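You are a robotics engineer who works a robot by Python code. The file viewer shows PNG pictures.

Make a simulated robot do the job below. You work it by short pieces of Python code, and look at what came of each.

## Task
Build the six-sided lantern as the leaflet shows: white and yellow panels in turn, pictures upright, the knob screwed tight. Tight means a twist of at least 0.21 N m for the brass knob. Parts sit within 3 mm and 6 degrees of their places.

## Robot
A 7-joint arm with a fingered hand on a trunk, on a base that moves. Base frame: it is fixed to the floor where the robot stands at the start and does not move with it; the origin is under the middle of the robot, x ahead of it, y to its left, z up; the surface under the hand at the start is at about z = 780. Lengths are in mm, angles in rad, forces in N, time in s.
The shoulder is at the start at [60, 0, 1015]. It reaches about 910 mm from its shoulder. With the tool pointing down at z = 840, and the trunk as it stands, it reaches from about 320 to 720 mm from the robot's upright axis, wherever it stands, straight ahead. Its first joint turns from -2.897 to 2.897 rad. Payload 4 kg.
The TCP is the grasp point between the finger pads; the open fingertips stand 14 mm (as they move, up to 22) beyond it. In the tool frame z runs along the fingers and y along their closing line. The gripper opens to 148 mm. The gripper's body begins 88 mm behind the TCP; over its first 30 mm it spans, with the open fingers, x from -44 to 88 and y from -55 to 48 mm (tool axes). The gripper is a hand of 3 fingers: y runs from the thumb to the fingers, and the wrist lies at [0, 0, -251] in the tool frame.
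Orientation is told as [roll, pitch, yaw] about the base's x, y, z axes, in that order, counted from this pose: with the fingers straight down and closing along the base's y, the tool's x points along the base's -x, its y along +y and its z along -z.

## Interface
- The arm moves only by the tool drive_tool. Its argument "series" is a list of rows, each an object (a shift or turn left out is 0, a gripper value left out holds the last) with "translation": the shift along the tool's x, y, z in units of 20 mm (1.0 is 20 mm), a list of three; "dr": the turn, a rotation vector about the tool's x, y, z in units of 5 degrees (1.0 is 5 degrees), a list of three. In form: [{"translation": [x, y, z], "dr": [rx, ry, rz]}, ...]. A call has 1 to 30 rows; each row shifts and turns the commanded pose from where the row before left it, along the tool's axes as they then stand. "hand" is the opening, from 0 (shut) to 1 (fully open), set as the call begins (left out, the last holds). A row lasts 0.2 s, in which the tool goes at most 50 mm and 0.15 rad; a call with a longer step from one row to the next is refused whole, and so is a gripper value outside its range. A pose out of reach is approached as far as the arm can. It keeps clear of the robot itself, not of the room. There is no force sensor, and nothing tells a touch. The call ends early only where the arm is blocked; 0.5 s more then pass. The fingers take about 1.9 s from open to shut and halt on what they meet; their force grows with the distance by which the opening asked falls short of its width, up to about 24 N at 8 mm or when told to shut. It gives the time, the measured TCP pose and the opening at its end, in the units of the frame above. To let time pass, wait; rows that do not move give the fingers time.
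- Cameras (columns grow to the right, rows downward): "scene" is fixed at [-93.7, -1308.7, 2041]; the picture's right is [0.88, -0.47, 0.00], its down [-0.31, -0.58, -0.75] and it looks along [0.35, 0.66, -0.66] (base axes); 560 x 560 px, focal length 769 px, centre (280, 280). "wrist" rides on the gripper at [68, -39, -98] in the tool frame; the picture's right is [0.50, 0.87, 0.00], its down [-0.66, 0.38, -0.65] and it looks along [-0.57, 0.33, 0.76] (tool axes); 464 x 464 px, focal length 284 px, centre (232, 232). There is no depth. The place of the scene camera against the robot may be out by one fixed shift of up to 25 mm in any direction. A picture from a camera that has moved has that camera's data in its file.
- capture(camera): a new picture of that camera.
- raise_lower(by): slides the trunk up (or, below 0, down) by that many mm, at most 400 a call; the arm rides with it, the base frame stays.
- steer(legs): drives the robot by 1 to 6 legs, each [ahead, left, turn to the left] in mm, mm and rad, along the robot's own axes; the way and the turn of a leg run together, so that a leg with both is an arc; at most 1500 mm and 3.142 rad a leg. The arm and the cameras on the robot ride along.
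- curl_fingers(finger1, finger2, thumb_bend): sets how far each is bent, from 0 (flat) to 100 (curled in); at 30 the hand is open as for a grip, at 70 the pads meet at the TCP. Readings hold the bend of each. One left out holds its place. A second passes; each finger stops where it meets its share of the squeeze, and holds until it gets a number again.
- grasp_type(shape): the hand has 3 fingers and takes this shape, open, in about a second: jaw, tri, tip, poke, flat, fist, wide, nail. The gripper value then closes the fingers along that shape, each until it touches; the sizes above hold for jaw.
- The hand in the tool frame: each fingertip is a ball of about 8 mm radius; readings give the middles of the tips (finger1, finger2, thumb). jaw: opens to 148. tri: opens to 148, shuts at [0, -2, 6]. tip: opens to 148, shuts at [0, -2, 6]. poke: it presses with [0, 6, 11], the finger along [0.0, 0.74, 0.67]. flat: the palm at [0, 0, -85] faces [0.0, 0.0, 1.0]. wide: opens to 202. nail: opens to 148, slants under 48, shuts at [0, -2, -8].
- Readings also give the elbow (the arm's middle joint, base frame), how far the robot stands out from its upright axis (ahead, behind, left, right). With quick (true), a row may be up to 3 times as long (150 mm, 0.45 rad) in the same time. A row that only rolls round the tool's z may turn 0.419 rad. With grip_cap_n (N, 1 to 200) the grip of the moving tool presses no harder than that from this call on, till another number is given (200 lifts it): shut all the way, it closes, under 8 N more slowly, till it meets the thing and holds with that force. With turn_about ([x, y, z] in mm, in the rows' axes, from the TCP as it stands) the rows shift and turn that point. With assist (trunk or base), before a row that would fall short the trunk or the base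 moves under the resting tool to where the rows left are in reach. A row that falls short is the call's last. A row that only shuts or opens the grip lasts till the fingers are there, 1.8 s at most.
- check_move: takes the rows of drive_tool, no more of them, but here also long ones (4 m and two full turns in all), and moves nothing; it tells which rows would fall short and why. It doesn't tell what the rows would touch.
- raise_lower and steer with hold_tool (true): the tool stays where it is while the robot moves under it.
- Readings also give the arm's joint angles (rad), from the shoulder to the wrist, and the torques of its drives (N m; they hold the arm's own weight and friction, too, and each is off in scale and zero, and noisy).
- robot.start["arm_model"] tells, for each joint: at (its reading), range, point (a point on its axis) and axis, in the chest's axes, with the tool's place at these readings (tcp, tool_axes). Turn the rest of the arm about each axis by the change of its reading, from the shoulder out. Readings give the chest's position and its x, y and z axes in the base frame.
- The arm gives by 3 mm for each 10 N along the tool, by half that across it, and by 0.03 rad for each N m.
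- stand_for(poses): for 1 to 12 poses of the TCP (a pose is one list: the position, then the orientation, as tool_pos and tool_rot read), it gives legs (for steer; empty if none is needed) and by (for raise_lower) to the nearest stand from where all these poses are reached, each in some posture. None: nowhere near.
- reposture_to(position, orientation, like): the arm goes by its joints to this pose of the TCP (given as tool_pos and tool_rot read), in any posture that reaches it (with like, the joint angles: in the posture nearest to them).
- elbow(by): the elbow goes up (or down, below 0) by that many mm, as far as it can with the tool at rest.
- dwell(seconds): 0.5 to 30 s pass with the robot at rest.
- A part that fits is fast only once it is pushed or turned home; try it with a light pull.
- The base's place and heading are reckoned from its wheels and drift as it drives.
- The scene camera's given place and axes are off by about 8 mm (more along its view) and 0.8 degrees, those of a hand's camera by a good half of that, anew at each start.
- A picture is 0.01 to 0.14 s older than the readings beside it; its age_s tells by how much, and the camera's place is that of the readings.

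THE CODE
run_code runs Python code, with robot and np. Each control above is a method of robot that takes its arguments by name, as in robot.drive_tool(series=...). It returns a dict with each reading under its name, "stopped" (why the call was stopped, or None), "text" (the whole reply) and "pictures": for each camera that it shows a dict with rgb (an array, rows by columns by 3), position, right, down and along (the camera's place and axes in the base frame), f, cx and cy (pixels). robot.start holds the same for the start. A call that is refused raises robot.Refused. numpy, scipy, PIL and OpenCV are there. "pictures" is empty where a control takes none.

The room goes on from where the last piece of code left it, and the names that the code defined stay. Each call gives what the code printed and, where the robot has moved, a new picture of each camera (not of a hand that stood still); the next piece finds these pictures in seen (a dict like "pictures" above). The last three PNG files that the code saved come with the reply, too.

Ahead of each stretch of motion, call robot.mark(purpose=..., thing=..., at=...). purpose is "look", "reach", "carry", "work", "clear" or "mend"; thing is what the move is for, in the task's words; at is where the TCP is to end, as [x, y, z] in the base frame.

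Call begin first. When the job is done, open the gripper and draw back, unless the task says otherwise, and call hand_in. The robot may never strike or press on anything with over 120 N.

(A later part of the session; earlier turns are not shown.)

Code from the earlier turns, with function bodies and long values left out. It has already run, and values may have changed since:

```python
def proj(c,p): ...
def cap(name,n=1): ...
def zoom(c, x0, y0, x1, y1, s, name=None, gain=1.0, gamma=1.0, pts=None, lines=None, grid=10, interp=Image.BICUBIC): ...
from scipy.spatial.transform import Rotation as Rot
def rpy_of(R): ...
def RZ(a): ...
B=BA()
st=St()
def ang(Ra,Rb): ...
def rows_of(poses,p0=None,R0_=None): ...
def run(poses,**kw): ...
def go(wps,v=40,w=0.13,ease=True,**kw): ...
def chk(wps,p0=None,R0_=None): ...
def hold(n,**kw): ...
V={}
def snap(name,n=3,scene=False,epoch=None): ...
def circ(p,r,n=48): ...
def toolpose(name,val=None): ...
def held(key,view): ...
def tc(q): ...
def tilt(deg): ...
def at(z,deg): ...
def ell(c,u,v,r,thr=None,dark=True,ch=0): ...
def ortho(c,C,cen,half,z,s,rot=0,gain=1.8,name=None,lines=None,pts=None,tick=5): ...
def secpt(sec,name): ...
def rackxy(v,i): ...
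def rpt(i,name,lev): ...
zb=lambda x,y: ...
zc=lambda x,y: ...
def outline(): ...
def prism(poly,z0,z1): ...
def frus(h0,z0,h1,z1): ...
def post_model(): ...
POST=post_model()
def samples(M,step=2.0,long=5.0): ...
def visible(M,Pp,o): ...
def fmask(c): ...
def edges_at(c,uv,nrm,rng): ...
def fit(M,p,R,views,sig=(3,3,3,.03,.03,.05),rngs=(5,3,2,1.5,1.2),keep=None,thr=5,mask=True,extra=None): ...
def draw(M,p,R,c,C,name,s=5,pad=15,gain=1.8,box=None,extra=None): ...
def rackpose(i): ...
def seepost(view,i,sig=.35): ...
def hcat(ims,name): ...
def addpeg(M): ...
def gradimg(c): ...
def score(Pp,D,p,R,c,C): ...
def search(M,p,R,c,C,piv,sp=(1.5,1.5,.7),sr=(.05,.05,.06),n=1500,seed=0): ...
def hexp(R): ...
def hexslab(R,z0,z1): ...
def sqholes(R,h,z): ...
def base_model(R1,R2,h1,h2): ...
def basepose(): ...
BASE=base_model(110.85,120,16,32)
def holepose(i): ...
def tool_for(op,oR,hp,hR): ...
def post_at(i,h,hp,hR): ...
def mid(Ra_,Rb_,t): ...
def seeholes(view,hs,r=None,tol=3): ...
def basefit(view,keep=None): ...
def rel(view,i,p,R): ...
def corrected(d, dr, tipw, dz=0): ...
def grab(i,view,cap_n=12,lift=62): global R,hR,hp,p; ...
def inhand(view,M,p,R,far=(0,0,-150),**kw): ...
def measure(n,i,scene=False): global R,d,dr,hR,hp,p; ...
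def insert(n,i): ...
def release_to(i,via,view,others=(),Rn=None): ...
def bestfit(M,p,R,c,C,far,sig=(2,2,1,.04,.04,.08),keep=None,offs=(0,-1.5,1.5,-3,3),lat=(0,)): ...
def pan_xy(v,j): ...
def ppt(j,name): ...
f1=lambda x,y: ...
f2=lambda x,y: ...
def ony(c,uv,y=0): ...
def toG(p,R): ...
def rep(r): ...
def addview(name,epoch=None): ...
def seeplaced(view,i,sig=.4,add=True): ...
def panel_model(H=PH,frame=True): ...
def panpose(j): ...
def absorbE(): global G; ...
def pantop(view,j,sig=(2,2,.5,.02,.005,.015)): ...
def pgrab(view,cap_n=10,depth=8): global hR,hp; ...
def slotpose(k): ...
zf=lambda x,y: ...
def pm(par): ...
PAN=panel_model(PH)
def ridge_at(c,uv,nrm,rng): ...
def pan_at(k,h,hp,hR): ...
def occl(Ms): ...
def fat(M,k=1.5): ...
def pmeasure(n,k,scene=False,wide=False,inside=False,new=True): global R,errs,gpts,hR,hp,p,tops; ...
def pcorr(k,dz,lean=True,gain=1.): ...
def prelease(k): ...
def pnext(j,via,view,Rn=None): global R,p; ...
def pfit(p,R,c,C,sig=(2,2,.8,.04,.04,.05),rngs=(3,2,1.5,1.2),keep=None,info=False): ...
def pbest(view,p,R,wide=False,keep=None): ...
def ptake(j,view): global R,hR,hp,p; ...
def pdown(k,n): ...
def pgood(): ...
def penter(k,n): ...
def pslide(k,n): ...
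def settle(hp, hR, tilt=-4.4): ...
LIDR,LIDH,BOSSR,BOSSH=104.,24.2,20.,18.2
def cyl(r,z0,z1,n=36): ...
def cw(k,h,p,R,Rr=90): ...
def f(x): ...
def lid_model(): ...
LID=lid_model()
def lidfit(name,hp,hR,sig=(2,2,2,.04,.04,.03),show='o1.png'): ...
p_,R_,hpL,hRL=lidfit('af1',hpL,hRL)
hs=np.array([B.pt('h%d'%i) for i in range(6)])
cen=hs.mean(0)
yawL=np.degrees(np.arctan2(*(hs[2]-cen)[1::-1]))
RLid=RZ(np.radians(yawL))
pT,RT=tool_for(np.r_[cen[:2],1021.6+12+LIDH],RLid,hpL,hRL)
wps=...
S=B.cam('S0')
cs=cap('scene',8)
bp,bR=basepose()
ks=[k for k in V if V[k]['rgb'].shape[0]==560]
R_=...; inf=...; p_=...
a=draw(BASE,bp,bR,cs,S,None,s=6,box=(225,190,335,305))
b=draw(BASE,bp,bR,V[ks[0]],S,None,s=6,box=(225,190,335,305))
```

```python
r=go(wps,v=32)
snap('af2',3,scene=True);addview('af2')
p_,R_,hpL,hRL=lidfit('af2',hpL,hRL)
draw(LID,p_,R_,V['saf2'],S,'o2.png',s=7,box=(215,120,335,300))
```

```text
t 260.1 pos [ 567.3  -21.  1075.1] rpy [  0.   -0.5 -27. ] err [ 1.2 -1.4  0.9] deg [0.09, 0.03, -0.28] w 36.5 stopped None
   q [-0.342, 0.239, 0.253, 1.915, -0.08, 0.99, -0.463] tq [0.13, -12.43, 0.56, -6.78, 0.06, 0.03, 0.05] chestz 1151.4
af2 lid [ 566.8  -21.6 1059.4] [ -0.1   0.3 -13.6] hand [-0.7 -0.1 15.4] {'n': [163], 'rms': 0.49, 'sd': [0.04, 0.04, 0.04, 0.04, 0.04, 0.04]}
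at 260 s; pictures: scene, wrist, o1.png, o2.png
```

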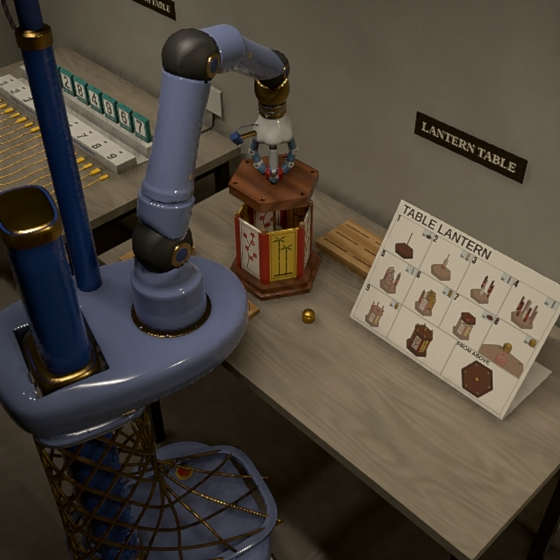

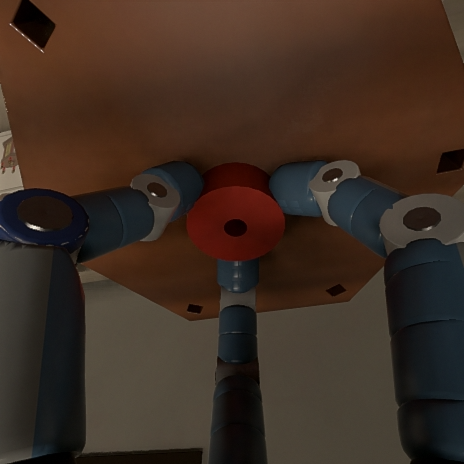

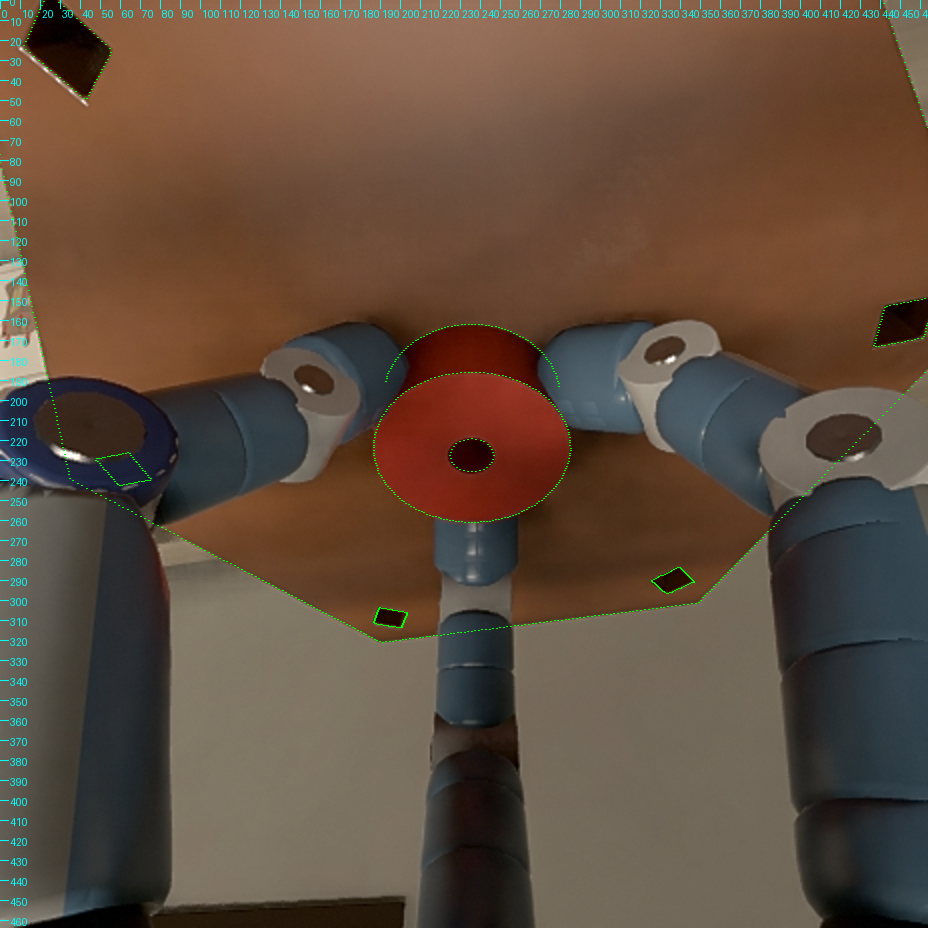

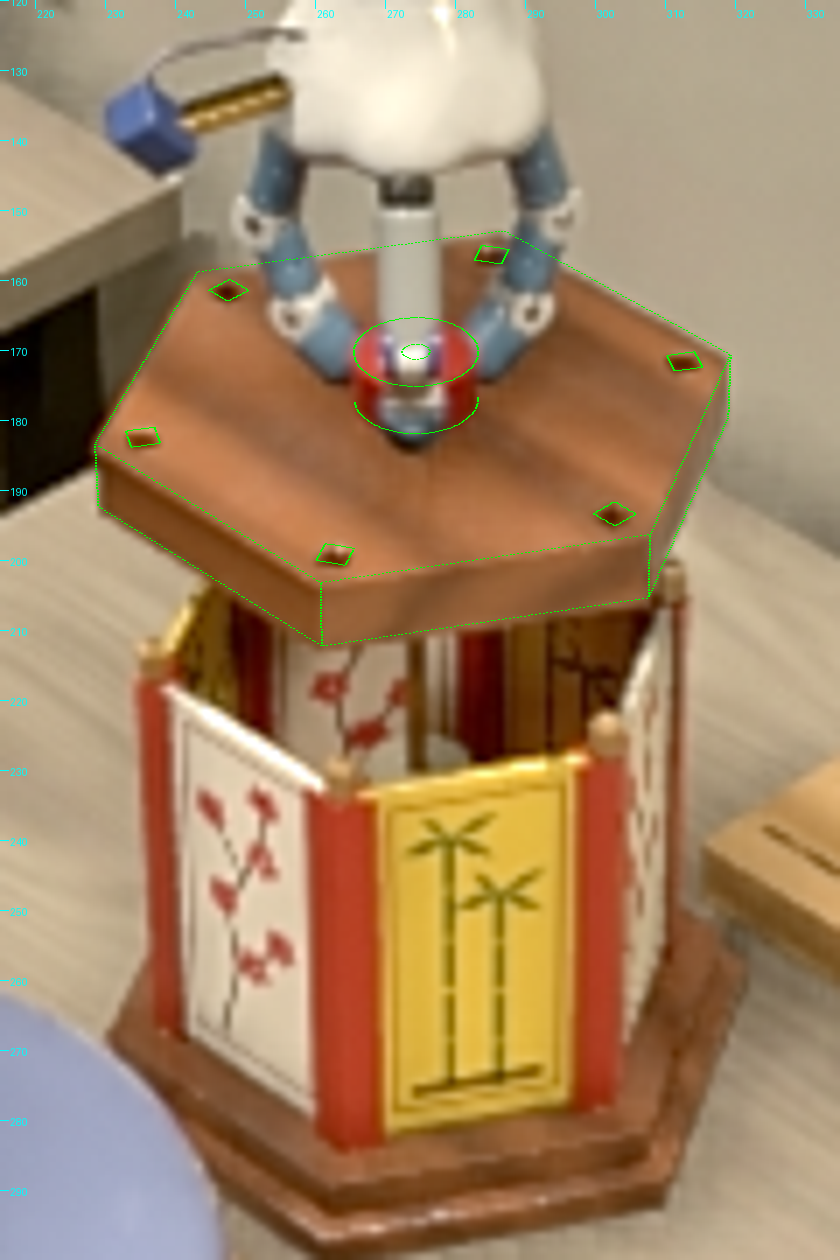

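```python
def lidcorr(p_,R_,dz,gain=1.):
    d=(cen-p_)[:2]*gain;dr=Rot.from_matrix(RLid@R_.T).as_rotvec()*gain
    print('corr',d,np.degrees(dr));return corrected(d,dr,p_-[0,0,LIDH],dz)
p1,R1=lidcorr(p_,R_,-9,.85)
r=go([(p1,R1),(p1+[0,0,-11],R1)],v=4)
snap('af3',3,scene=True);addview('af3')
p_,R_,hpL2,hRL2=lidfit('af3',hpL,hRL)
draw(LID,p_,R_,V['saf3'],S,'o2.png',s=7,box=(215,120,335,300))
```

```text
corr [-0.3  1.4] [ 0.1 -0.2  0.3]
t 261.8 pos [ 564.9  -17.9 1055.3] rpy [  0.2  -0.5 -26.5] err [-0.8  0.4  1.1] deg [0.16, 0.18, -0.07] w 35.6 stopped None
   q [-0.349, 0.272, 0.253, 1.937, -0.093, 0.937, -0.456] tq [-0.49, -11.88, 0.61, -6.83, -0.03, -0.12, 0.11] chestz 1151.4
af3 lid [ 565.8  -18.2 1039.5] [ -0.8  -0.2 -13.5] hand [-0.9 -0.1 15.6] {'n': [167], 'rms': 0.5, 'sd': [0.04, 0.04, 0.04, 0.04, 0.04, 0.04]}
at 262 s; pictures: scene, wrist, o1.png, o2.png
```

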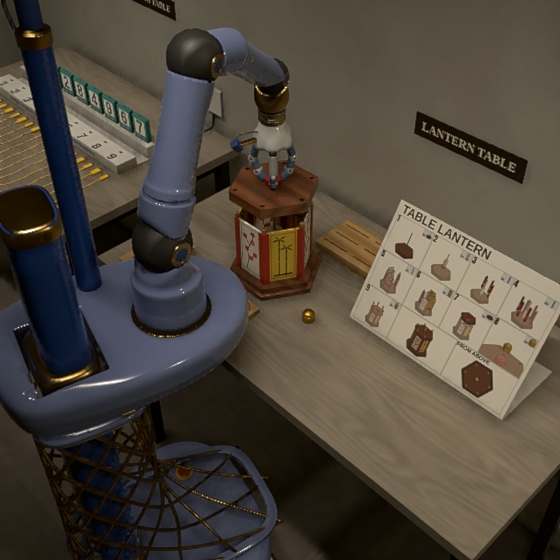

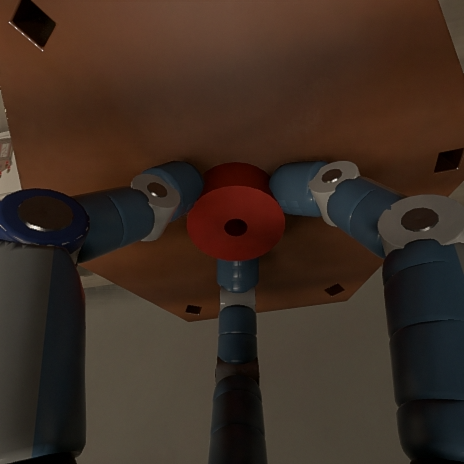

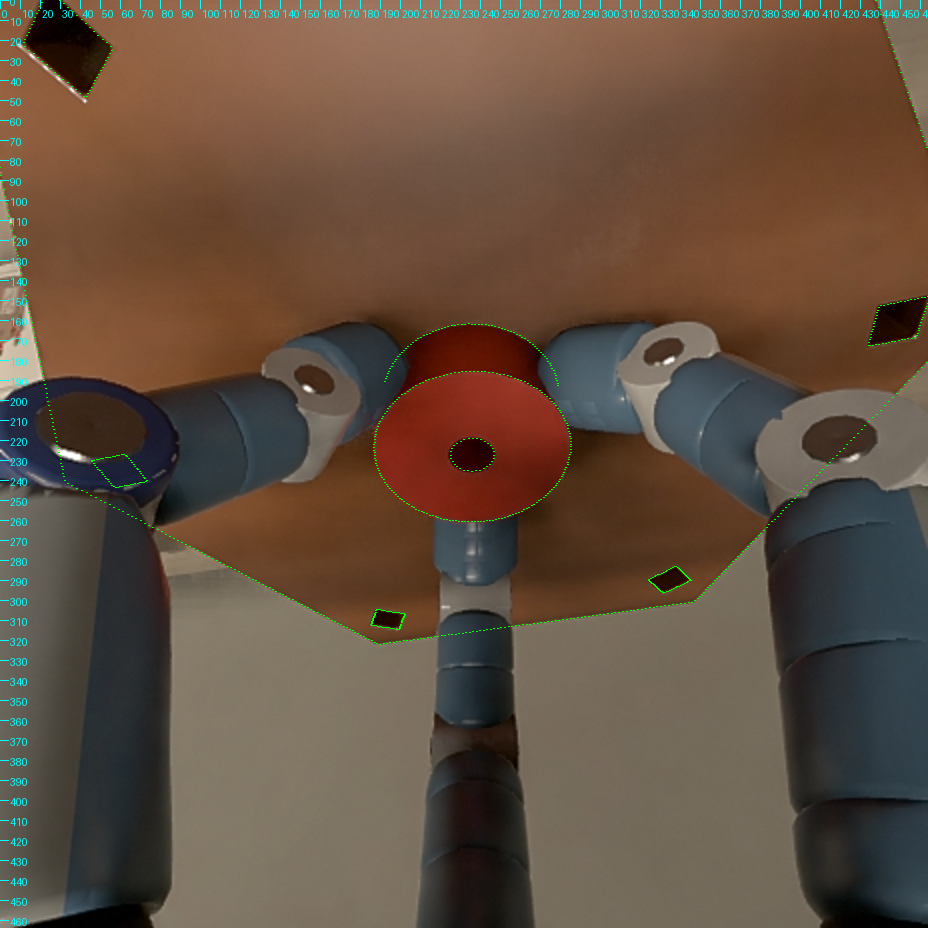

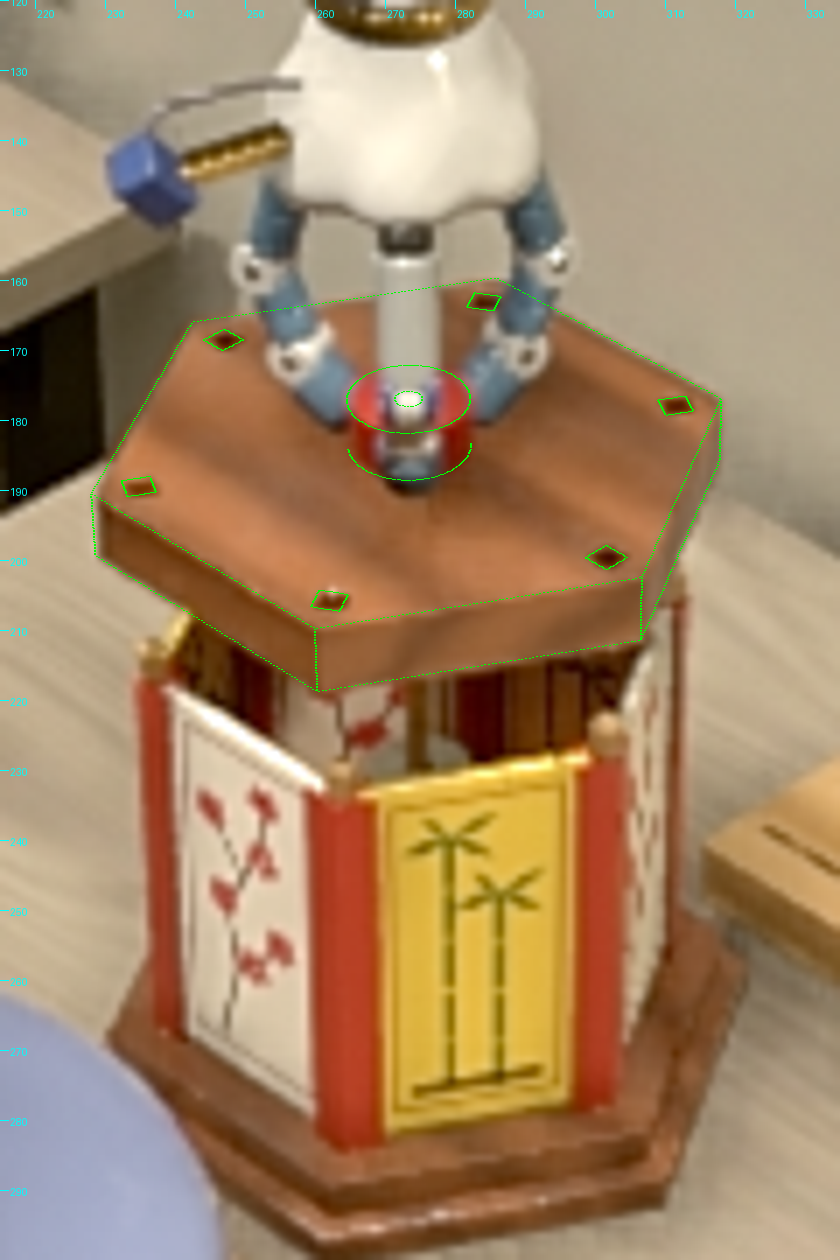

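```python
hpL,hRL=hpL2,hRL2
p1,R1=corrected(np.array([.5,-1.0]),np.radians([.3,.1,.25]),p_-[0,0,LIDH],-8)
r=go([(p1,R1),(p1+[0,0,-27],R1)],v=7)
snap('af4',3,scene=True);addview('af4')
p_,R_,hpL2,hRL2=lidfit('af4',hpL,hRL)
draw(LID,p_,R_,V['saf4'],S,'o2.png',s=7,box=(215,120,335,300))
```

```text
t 263.6 pos [ 565.8  -19.  1019.5] rpy [  0.6  -0.4 -26.6] err [-0.5  0.5  0.3] deg [0.27, 0.01, -0.44] w 35.9 stopped None
   q [-0.353, 0.323, 0.246, 1.993, -0.108, 0.826, -0.443] tq [-0.3, -12.29, 0.51, -6.77, -0.08, 0.02, 0.09] chestz 1151.4
af4 lid [ 566.2  -20.1 1003.2] [ -0.3  -0.4 -13.6] hand [-0.9 -0.1 15.7] {'n': [165], 'rms': 0.5, 'sd': [0.04, 0.04, 0.04, 0.04, 0.04, 0.04]}
at 264 s; pictures: scene, wrist, o1.png, o2.png
```

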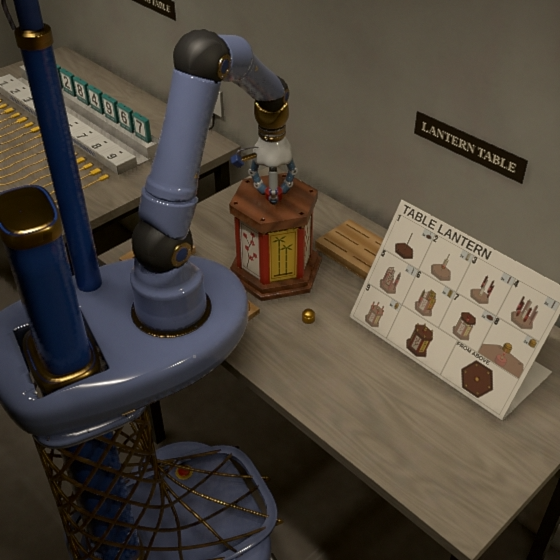

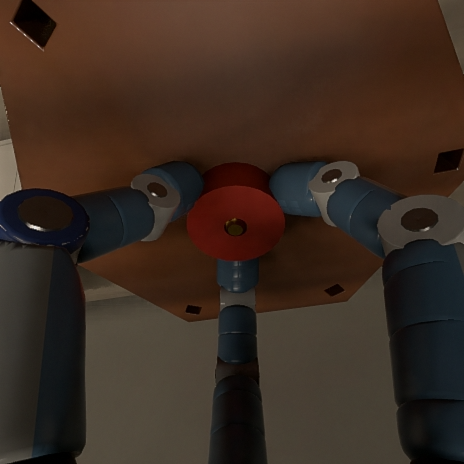

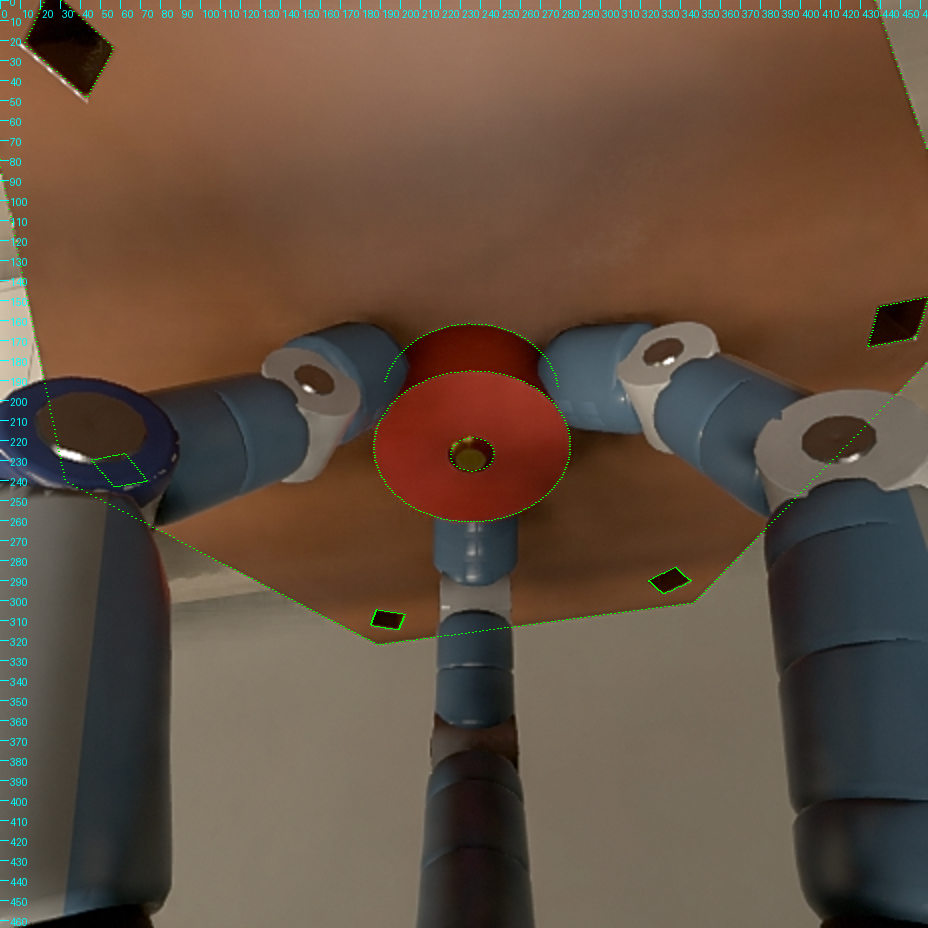

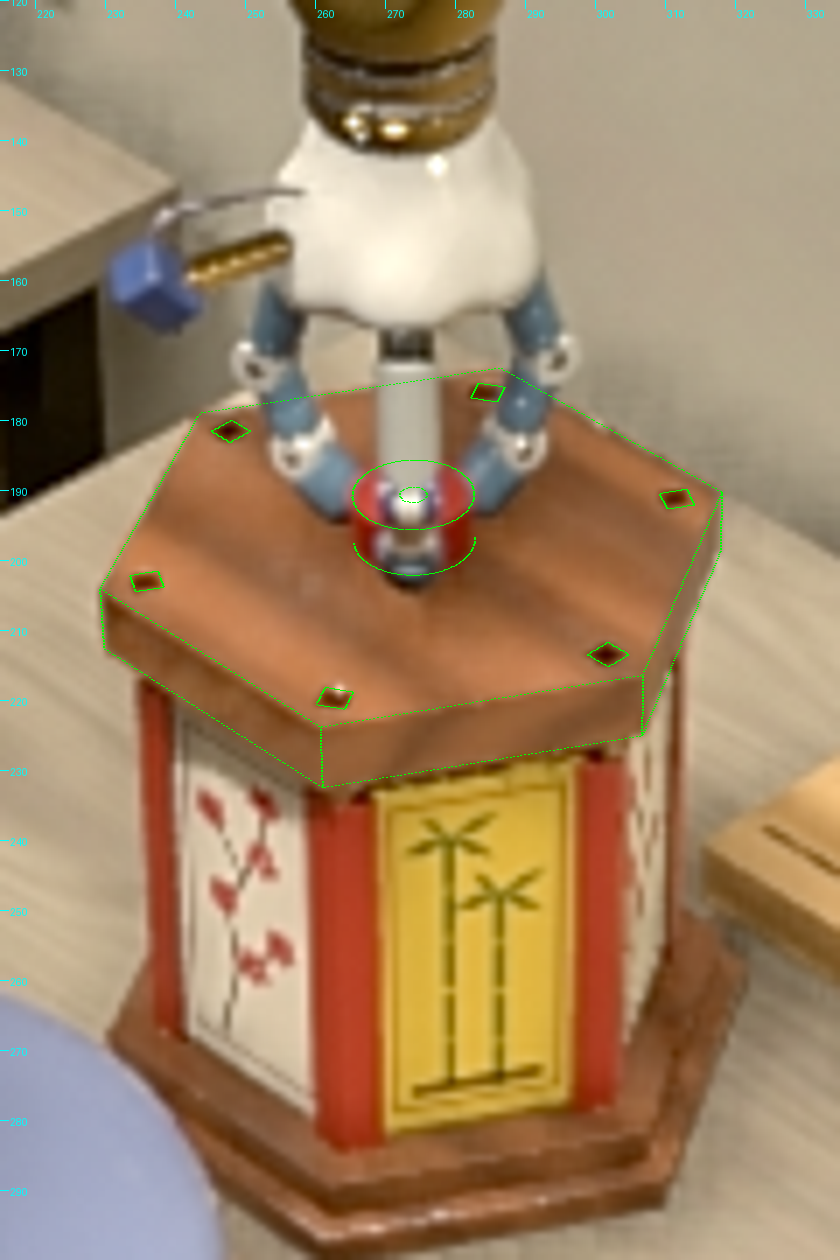

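```python
hpL,hRL=hpL2,hRL2
p1,R1=corrected(np.array([.1,.1]),np.radians([.15,.25,.3]),p_-[0,0,LIDH],-2)
r=go([(p1,R1),(p1+[0,0,-7],R1)],v=2.5)
snap('af5',3,scene=True);addview('af5')
p_,R_,hpL2,hRL2=lidfit('af5',hpL,hRL)
draw(LID,p_,R_,V['saf5'],S,'o2.png',s=7,box=(215,120,335,300))
```

```text
t 265.0 pos [ 566.7  -19.2 1010.7] rpy [  0.6   0.2 -26. ] err [0.1 0.3 0.5] deg [0.37, 0.28, -0.11] w 35.9 stopped None
   q [-0.346, 0.342, 0.248, 1.997, -0.106, 0.808, -0.459] tq [-0.61, -12.44, 0.61, -6.15, -0.04, 0.01, 0.11] chestz 1151.4
af5 lid [566.6 -19.7 995.1] [ -0.1   0.1 -13. ] hand [-0.9 -0.1 15.7] {'n': [159], 'rms': 0.43, 'sd': [0.04, 0.04, 0.04, 0.04, 0.04, 0.03]}
at 265 s; pictures: scene, wrist, o1.png, o2.png
```

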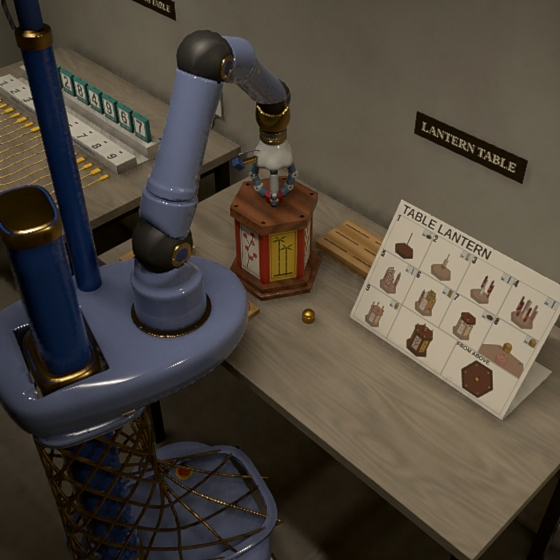

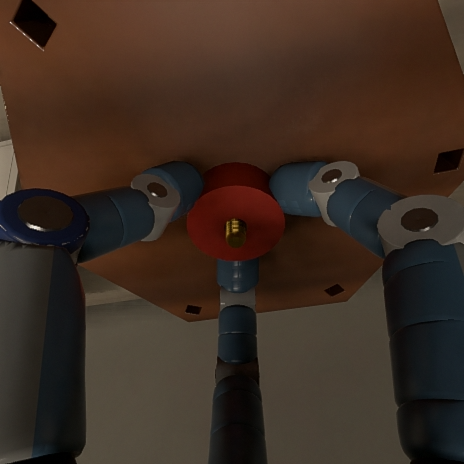

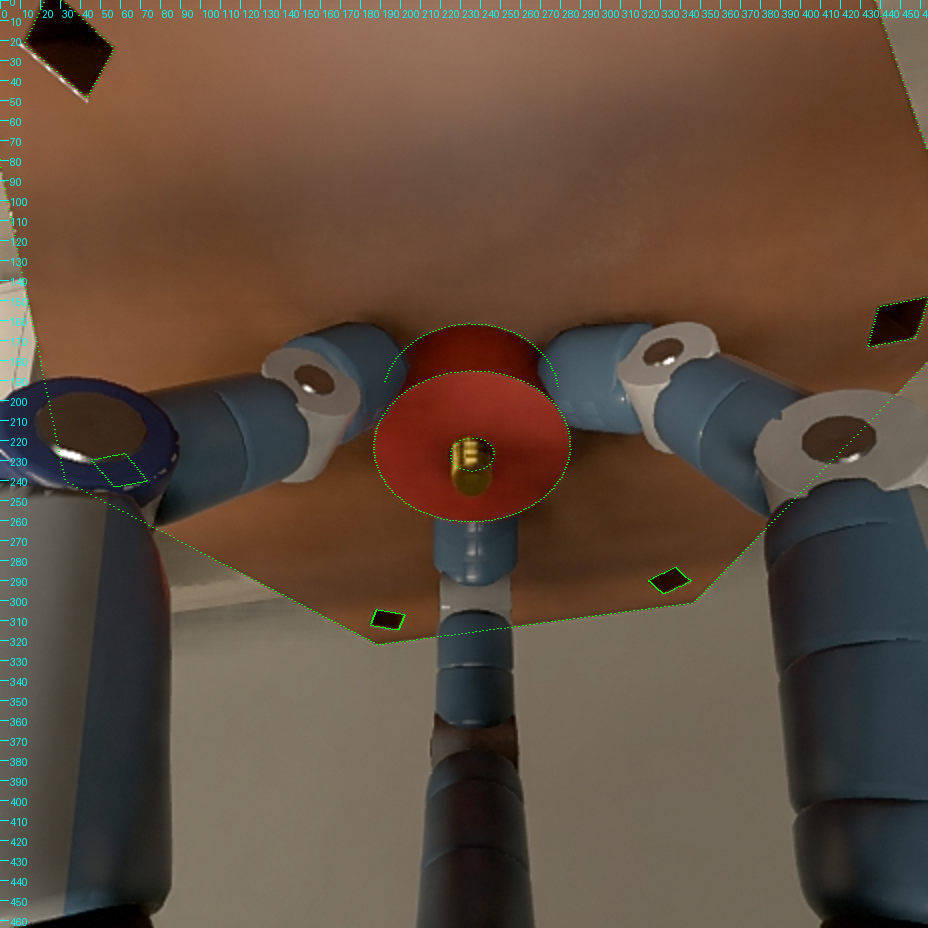

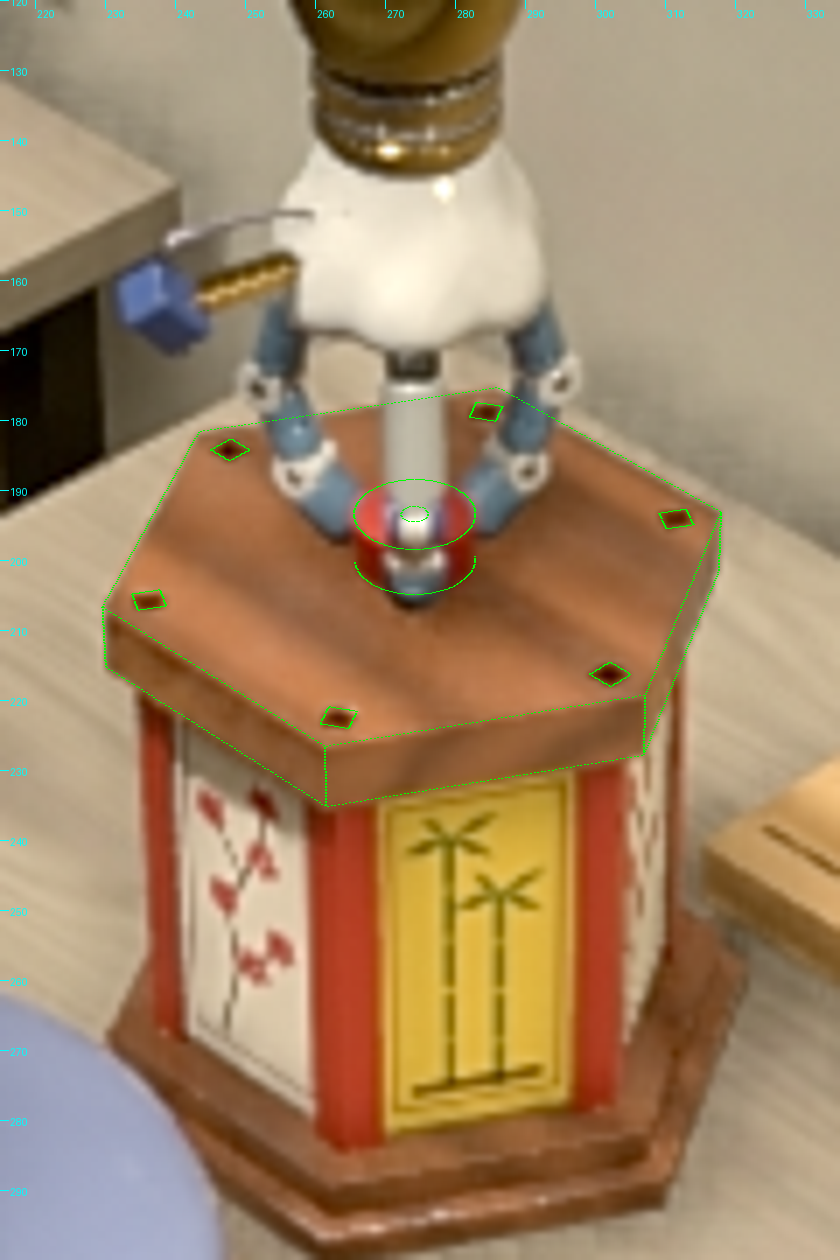

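```python
hpL,hRL=hpL2,hRL2
robot.mark(purpose='work',thing='lid',at=[566.5,-19.9,1001.])
r=go([(st.p+[0,0,-10.5],st.R)],v=2.5)
snap('af6',3,scene=True);addview('af6')
p_,R_,hpL2,hRL2=lidfit('af6',hpL,hRL)
draw(LID,p_,R_,V['saf6'],S,'o2.png',s=7,box=(215,120,335,300))
```

```text
t 266.6 pos [ 567.1  -18.6 1005. ] rpy [  0.9  -0.3 -26. ] err [0.5 0.9 5.3] deg [0.4, -0.31, -0.1] w 34.4 stopped None
   q [-0.393, 0.353, 0.197, 2.005, -0.094, 0.778, -0.468] tq [-0.16, -8.24, -0.46, -3.0, -0.25, 0.04, 0.13] chestz 1153.6
af6 lid [567.2 -20.2 990.5] [ -0.1   0.  -12.9] hand [-2.1 -0.9 14.2] {'n': [156], 'rms': 0.46, 'sd': [0.04, 0.04, 0.04, 0.05, 0.04, 0.04]}
at 267 s; pictures: scene, wrist, o1.png, o2.png
```

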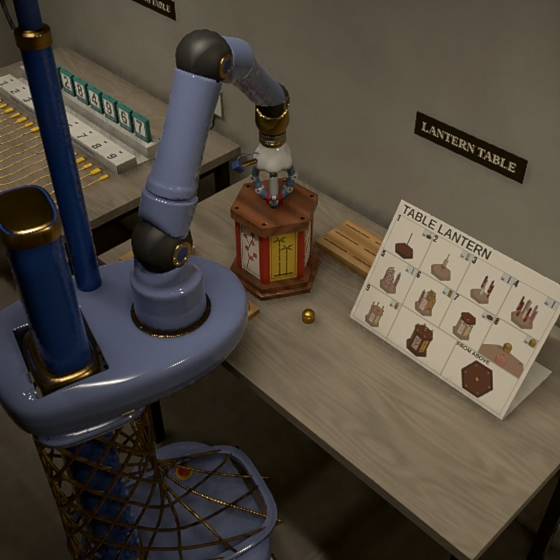

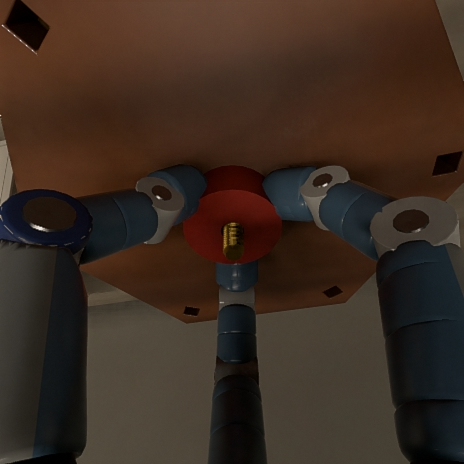

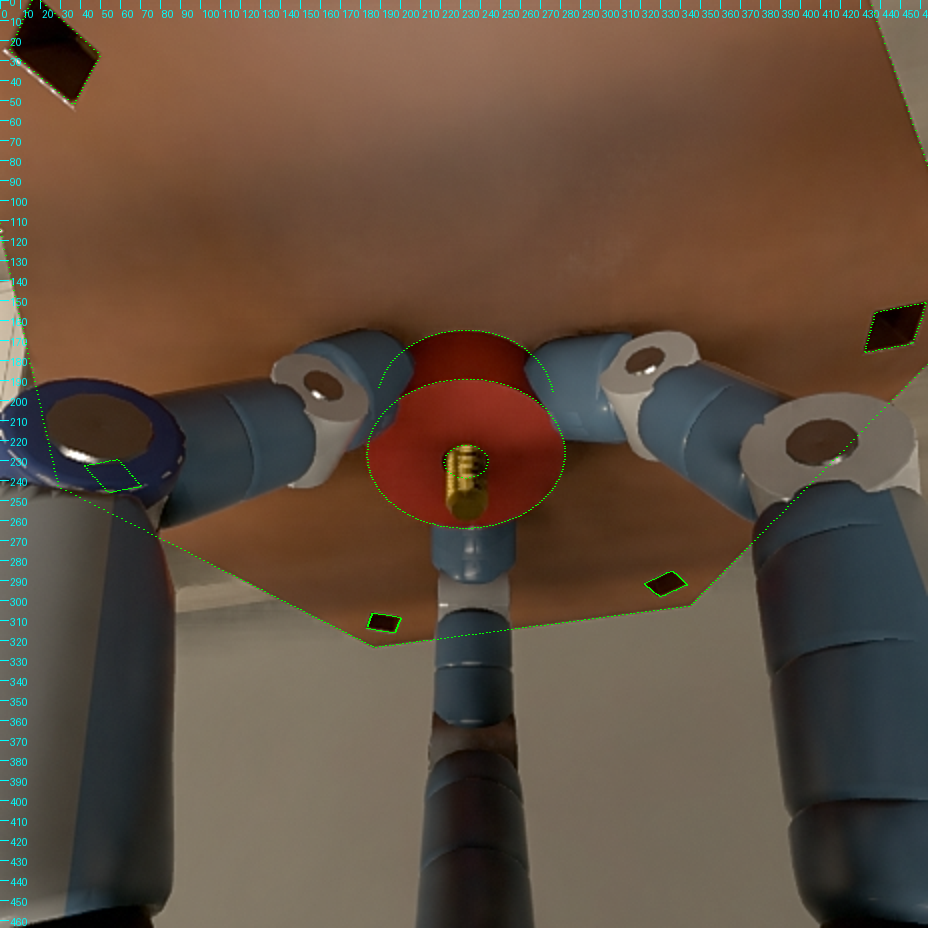

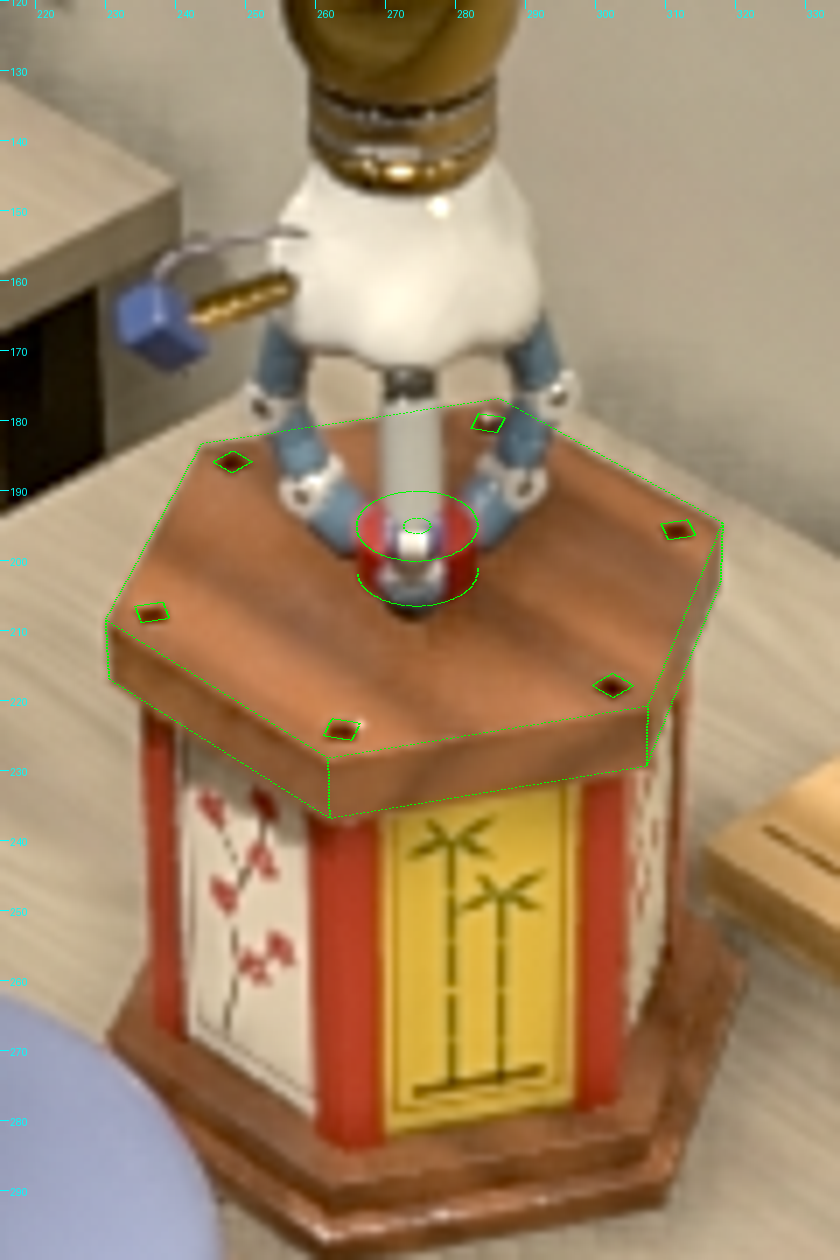

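```python
for nm,M in (('PAN',PAN),('POST',POST),('BASE',BASE)):
    P=M['E'].reshape(-1,3);print(nm,P.min(0),P.max(0),np.unique(P[:,2].round(1)))
print([k for k in B.val.keys() if not k.startswith('v_')])
print([k for k in V.keys()])
print(st.last['text'])
```

```text
PAN [ -38.4   -1.6 -148.8] [38.4  1.6  0. ] [-148.8    0. ]
POST [ -13.    -6.2 -150. ] [13.  10.6 14. ] [-150.    0.   10.   14.]
BASE [-120.  -103.9  -16. ] [120.  103.9   0. ] [-16.   0.]
['W', 'S', 'base', 'rodz', 'candle', 'tz', 'fb0', 'fb1', 'fb2', 'bb0xy', 'bb1xy', 'fbb0xy', 'lid', 'lboss', 'hc', 'rack', 'pz', 'sec', 'pd0', 'pd1', 'pd2', 'pd3', 'pd4', 'pd5', 'prack', 'pan', 'prz', 'nd0', 'nd1', 'nd2', 'nd3', 'nd4', 'nd5', 'E1', 'pt0', 'pt1', 'pt2', 'pt3', 'pt4', 'pt5']
['a1', 'a2', 'sa2', 'a3', 'a4', 'b1', 'sb1', 'W0', 'b2', 'sb2', 'b3', 'b4', 'sb4', 'b5', 'sb5', 'p1', 'sp1', 'p2', 'p3', 'p4', 'p5', 'sp5', 'q1', 'sq1', 'q2', 'q3', 'sq3', 'q4', 'q5', 'q6', 'r1', 'sr1', 'r1L', 'r2', 'r3', 's1', 'ss1', 's1L', 's2', 's3', 't1', 'st1', 't1L', 't2', 't3', 'u1', 'su1', 'u1L', 'u2', 'u3', 'v1', 'sv1', 'v1L', 'v2', 'v3', 'sv3', 'w1', 'sw1', 'w2', 'x1', 'sx1', 'x2', 'y1', 'y1L', 'sy1L', 'y2', 'sy2', 'y3', 'y4', 'y5', 'y6', 'y7', 'sy7', 'z1', 'sz1', 'z1L', 'sz1L', 'z2', 'sz2', 'z3', 'z4', 'z5', 'sz5', 'aa1', 'saa1', 'aa1L', 'saa1L', 'aa2', 'aa3', 'aa4', 'aa5', 'saa5', 'ab1', 'sab1', 'ab1L', 'sab1L', 'ab2', 'ab3', 'ab4', 'ab5', 'sab5', 'ac1', 'sac1', 'ac1L', 'sac1L', 'ac2', 'ac3', 'ac4', 'ac5', 'ac6', 'sac6', 'ad1', 'sad1', 'ad1L', 'sad1L', 'ad2', 'ad3', 'ad4', 'ad5', 'sad5', 'ae0', 'sae0', 'ae1', 'ae2', 'sae2', 'ae3', 'ae4', 'sae4', 'af0', 'af1', 's_pre_lid', 'af2', 'saf2', 'af3', 'saf3', 'af4', 'saf4', 'af5', 'saf5', 'af6', 'saf6']
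time_s: 266.6
tool_pos: [565.9, -18.2, 1005.0]
tool_rot: [0.015, -0.006, -0.453]
gripper_width: 34.4
shape: jaw
bend: [65.0, 63.0, 61.0]
fingertips: [[16.1, 10.6, 3.1], [-19.3, 12.1, 4.9], [0.3, -21.8, 3.8]]
joint angles: [-0.393, 0.353, 0.197, 2.005, -0.094, 0.778, -0.468]
joint torques: [-0.16, -8.24, -0.46, -3.0, -0.25, 0.04, 0.13]
elbow: [357.5, -174.0, 1452.9]
joints allow a turn about the tool's z of: [4.538, -3.316]
trunk travel left (down, up): [-588.0, 2.0]
robot x, y, heading: [163.5, -238.4, 0.007]
stands out: [469.0, 320.0, 310.0, 294.0]
chest position: [161.4, -237.8, 1153.6]
chest axes: [[1.0, 0.0058, 0.0006], [-0.0058, 1.0, 0.0001], [-0.0006, -0.0001, 1.0]]
at 267 s; pictures: none, as the robot has not moved
```

```python
for k in ('ad5','ac6','ab5'):
    print(k,toolpose(k)[0])
a=zoom(V['ad5'],0,0,464,464,2,'o1.png',1.5,gamma=.8)
a=zoom(V['ae4'],270,315,390,430,8,'o2.png',1.3,gamma=.9)
a=zoom(V['af1'],70,380,200,464,8,'o3.png',1.5,gamma=.9)
```

```text
ad5 [549.8 -90.3 954.5]
ac6 [511.7  33.1 954. ]
ab5 [637.9   3.  955.1]
at 267 s; pictures: o1.png, o2.png, o3.png
```

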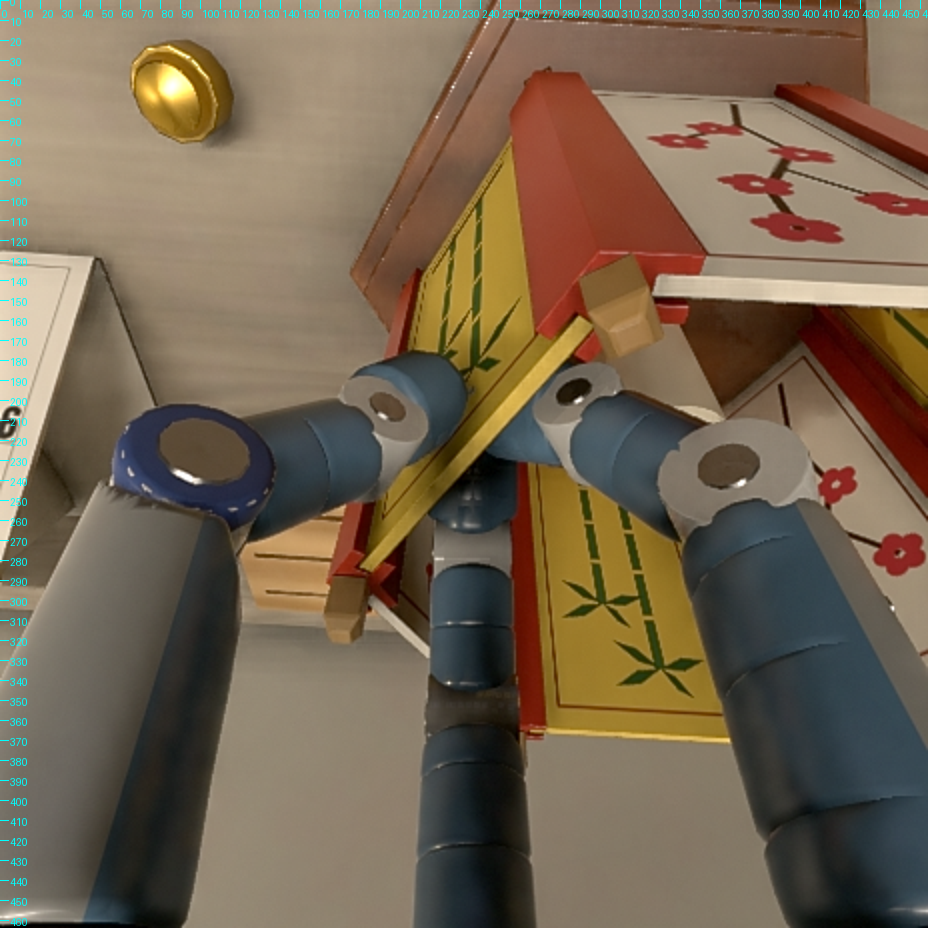

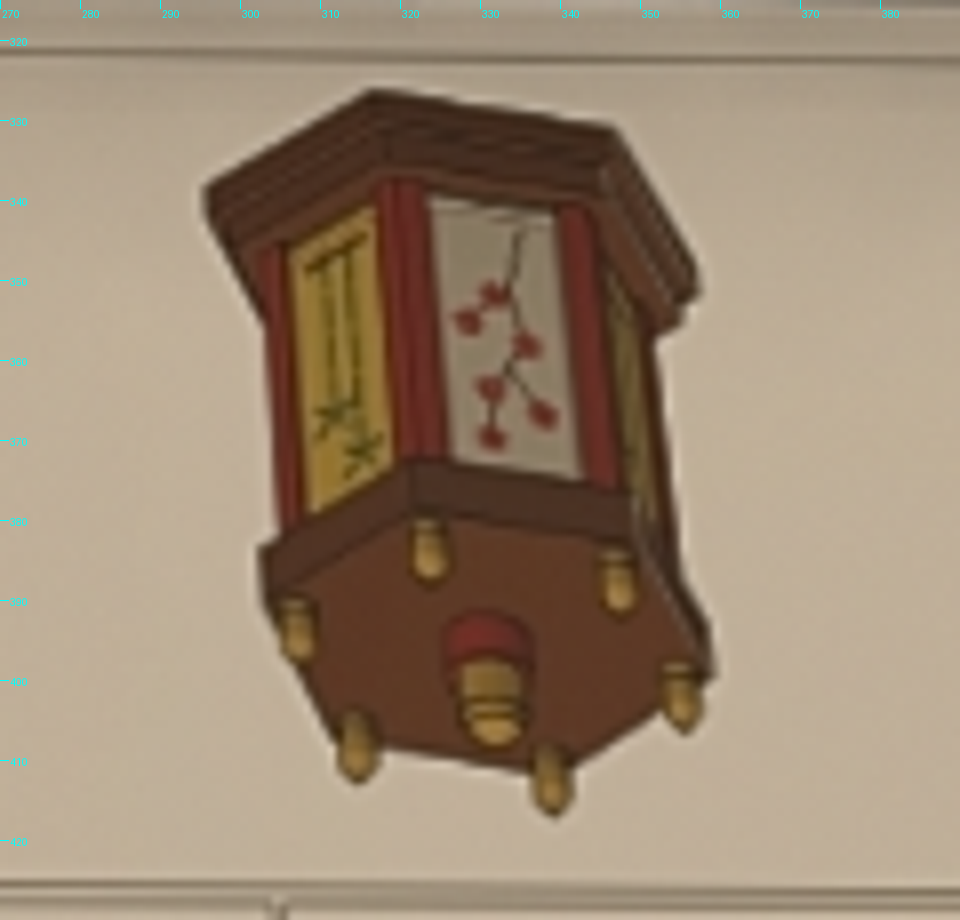

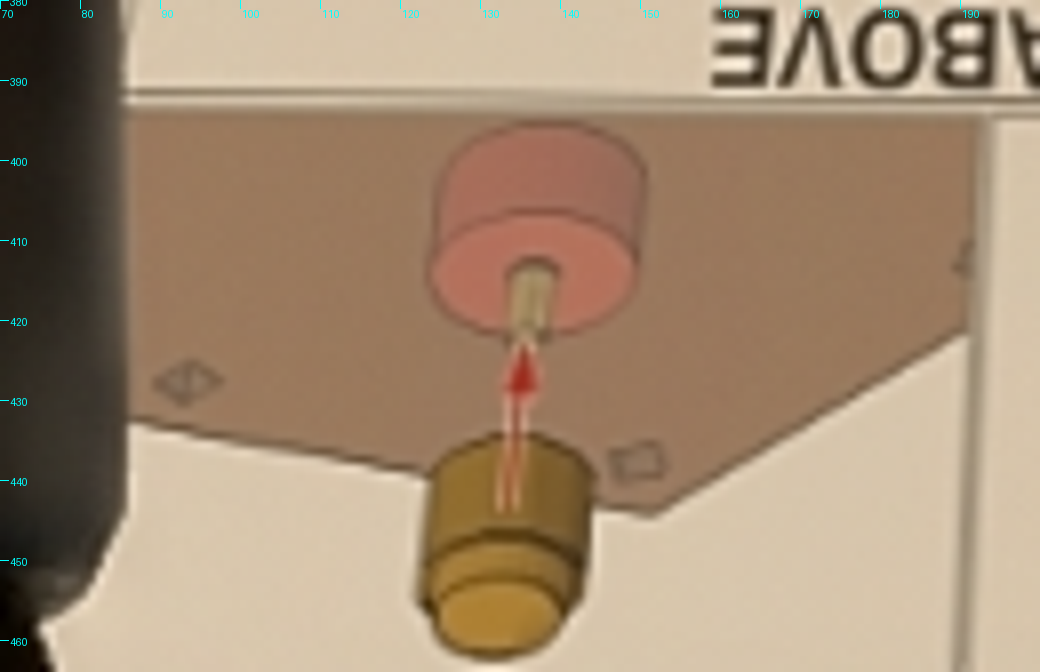

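```python
def panpose(i):
    a,b=B.pt('h%d'%i),B.pt('h%d'%((i+1)%6));m=(a+b)/2;d=b-a
    return np.r_[m[:2],813.2+148.8],RZ(np.arctan2(d[1],d[0]))
ims=[]
for k in ('ad5','ac6','ab5','ad4','ad2'):
    c=V[k];C=B.cam(k) if k in B.views else None
    if C is None: addview(k);C=B.cam(k)
    for i in range(6):
        p,R=panpose(i);uv=proj(C,p)
        if (uv>0).all() and (uv<464).all() and k in('ad5','ac6','ab5'):
            try:
                q,Q,inf=fit(PAN,p,R,[(c,C)],sig=(.4,.4,3,.005,.005,.01),rngs=(5,3,2,1.5));print(k,i,(q-p).round(1),inf['n'],inf['rms'])
            except Exception as e: print(k,i,e)
c=V['ad5'];C=B.cam('ad5')
ims=[draw(PAN,*panpose(5),c,C,None,s=6,box=(250,100,400,200)),draw(POST,holepose(0)[0]+[0,0,150],holepose(0)[1],c,C,None,s=6,box=(250,100,400,200))]
ims[0].save('o1.png');ims[1].save('o2.png')
```

```text
ad5 0 [ 0.3  0.3 -1.9] [57] 0.71
ad5 1 [-0.2  0.4  1.6] [57] 0.7
ad5 2 [ 0.9 -2.2  1.7] [66] 0.97
ad5 3 [-0.6  0.3  3.6] [39] 0.69
ad5 5 [ 0.7  0.4 -5.3] [49] 0.79
ac6 0 [-1.5  0.1  0.8] [46] 0.78
ac6 3 [-0.6 -0.5 -3.3] [51] 0.76
ac6 4 [ 0.8  0.1 -2.8] [68] 0.69
ac6 5 [-0.8  0.4 -1.7] [63] 0.8
ab5 1 [-0.8  0.7  0.6] [53] 0.8
ab5 2 [ 0.2 -0.6  0.3] [58] 0.51
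ab5 3 [0.5 0.3 1.4] [51] 0.82
ab5 4 [ 0.2  0.2 -2.2] [28] 1.18
at 267 s; pictures: o1.png, o2.png
```

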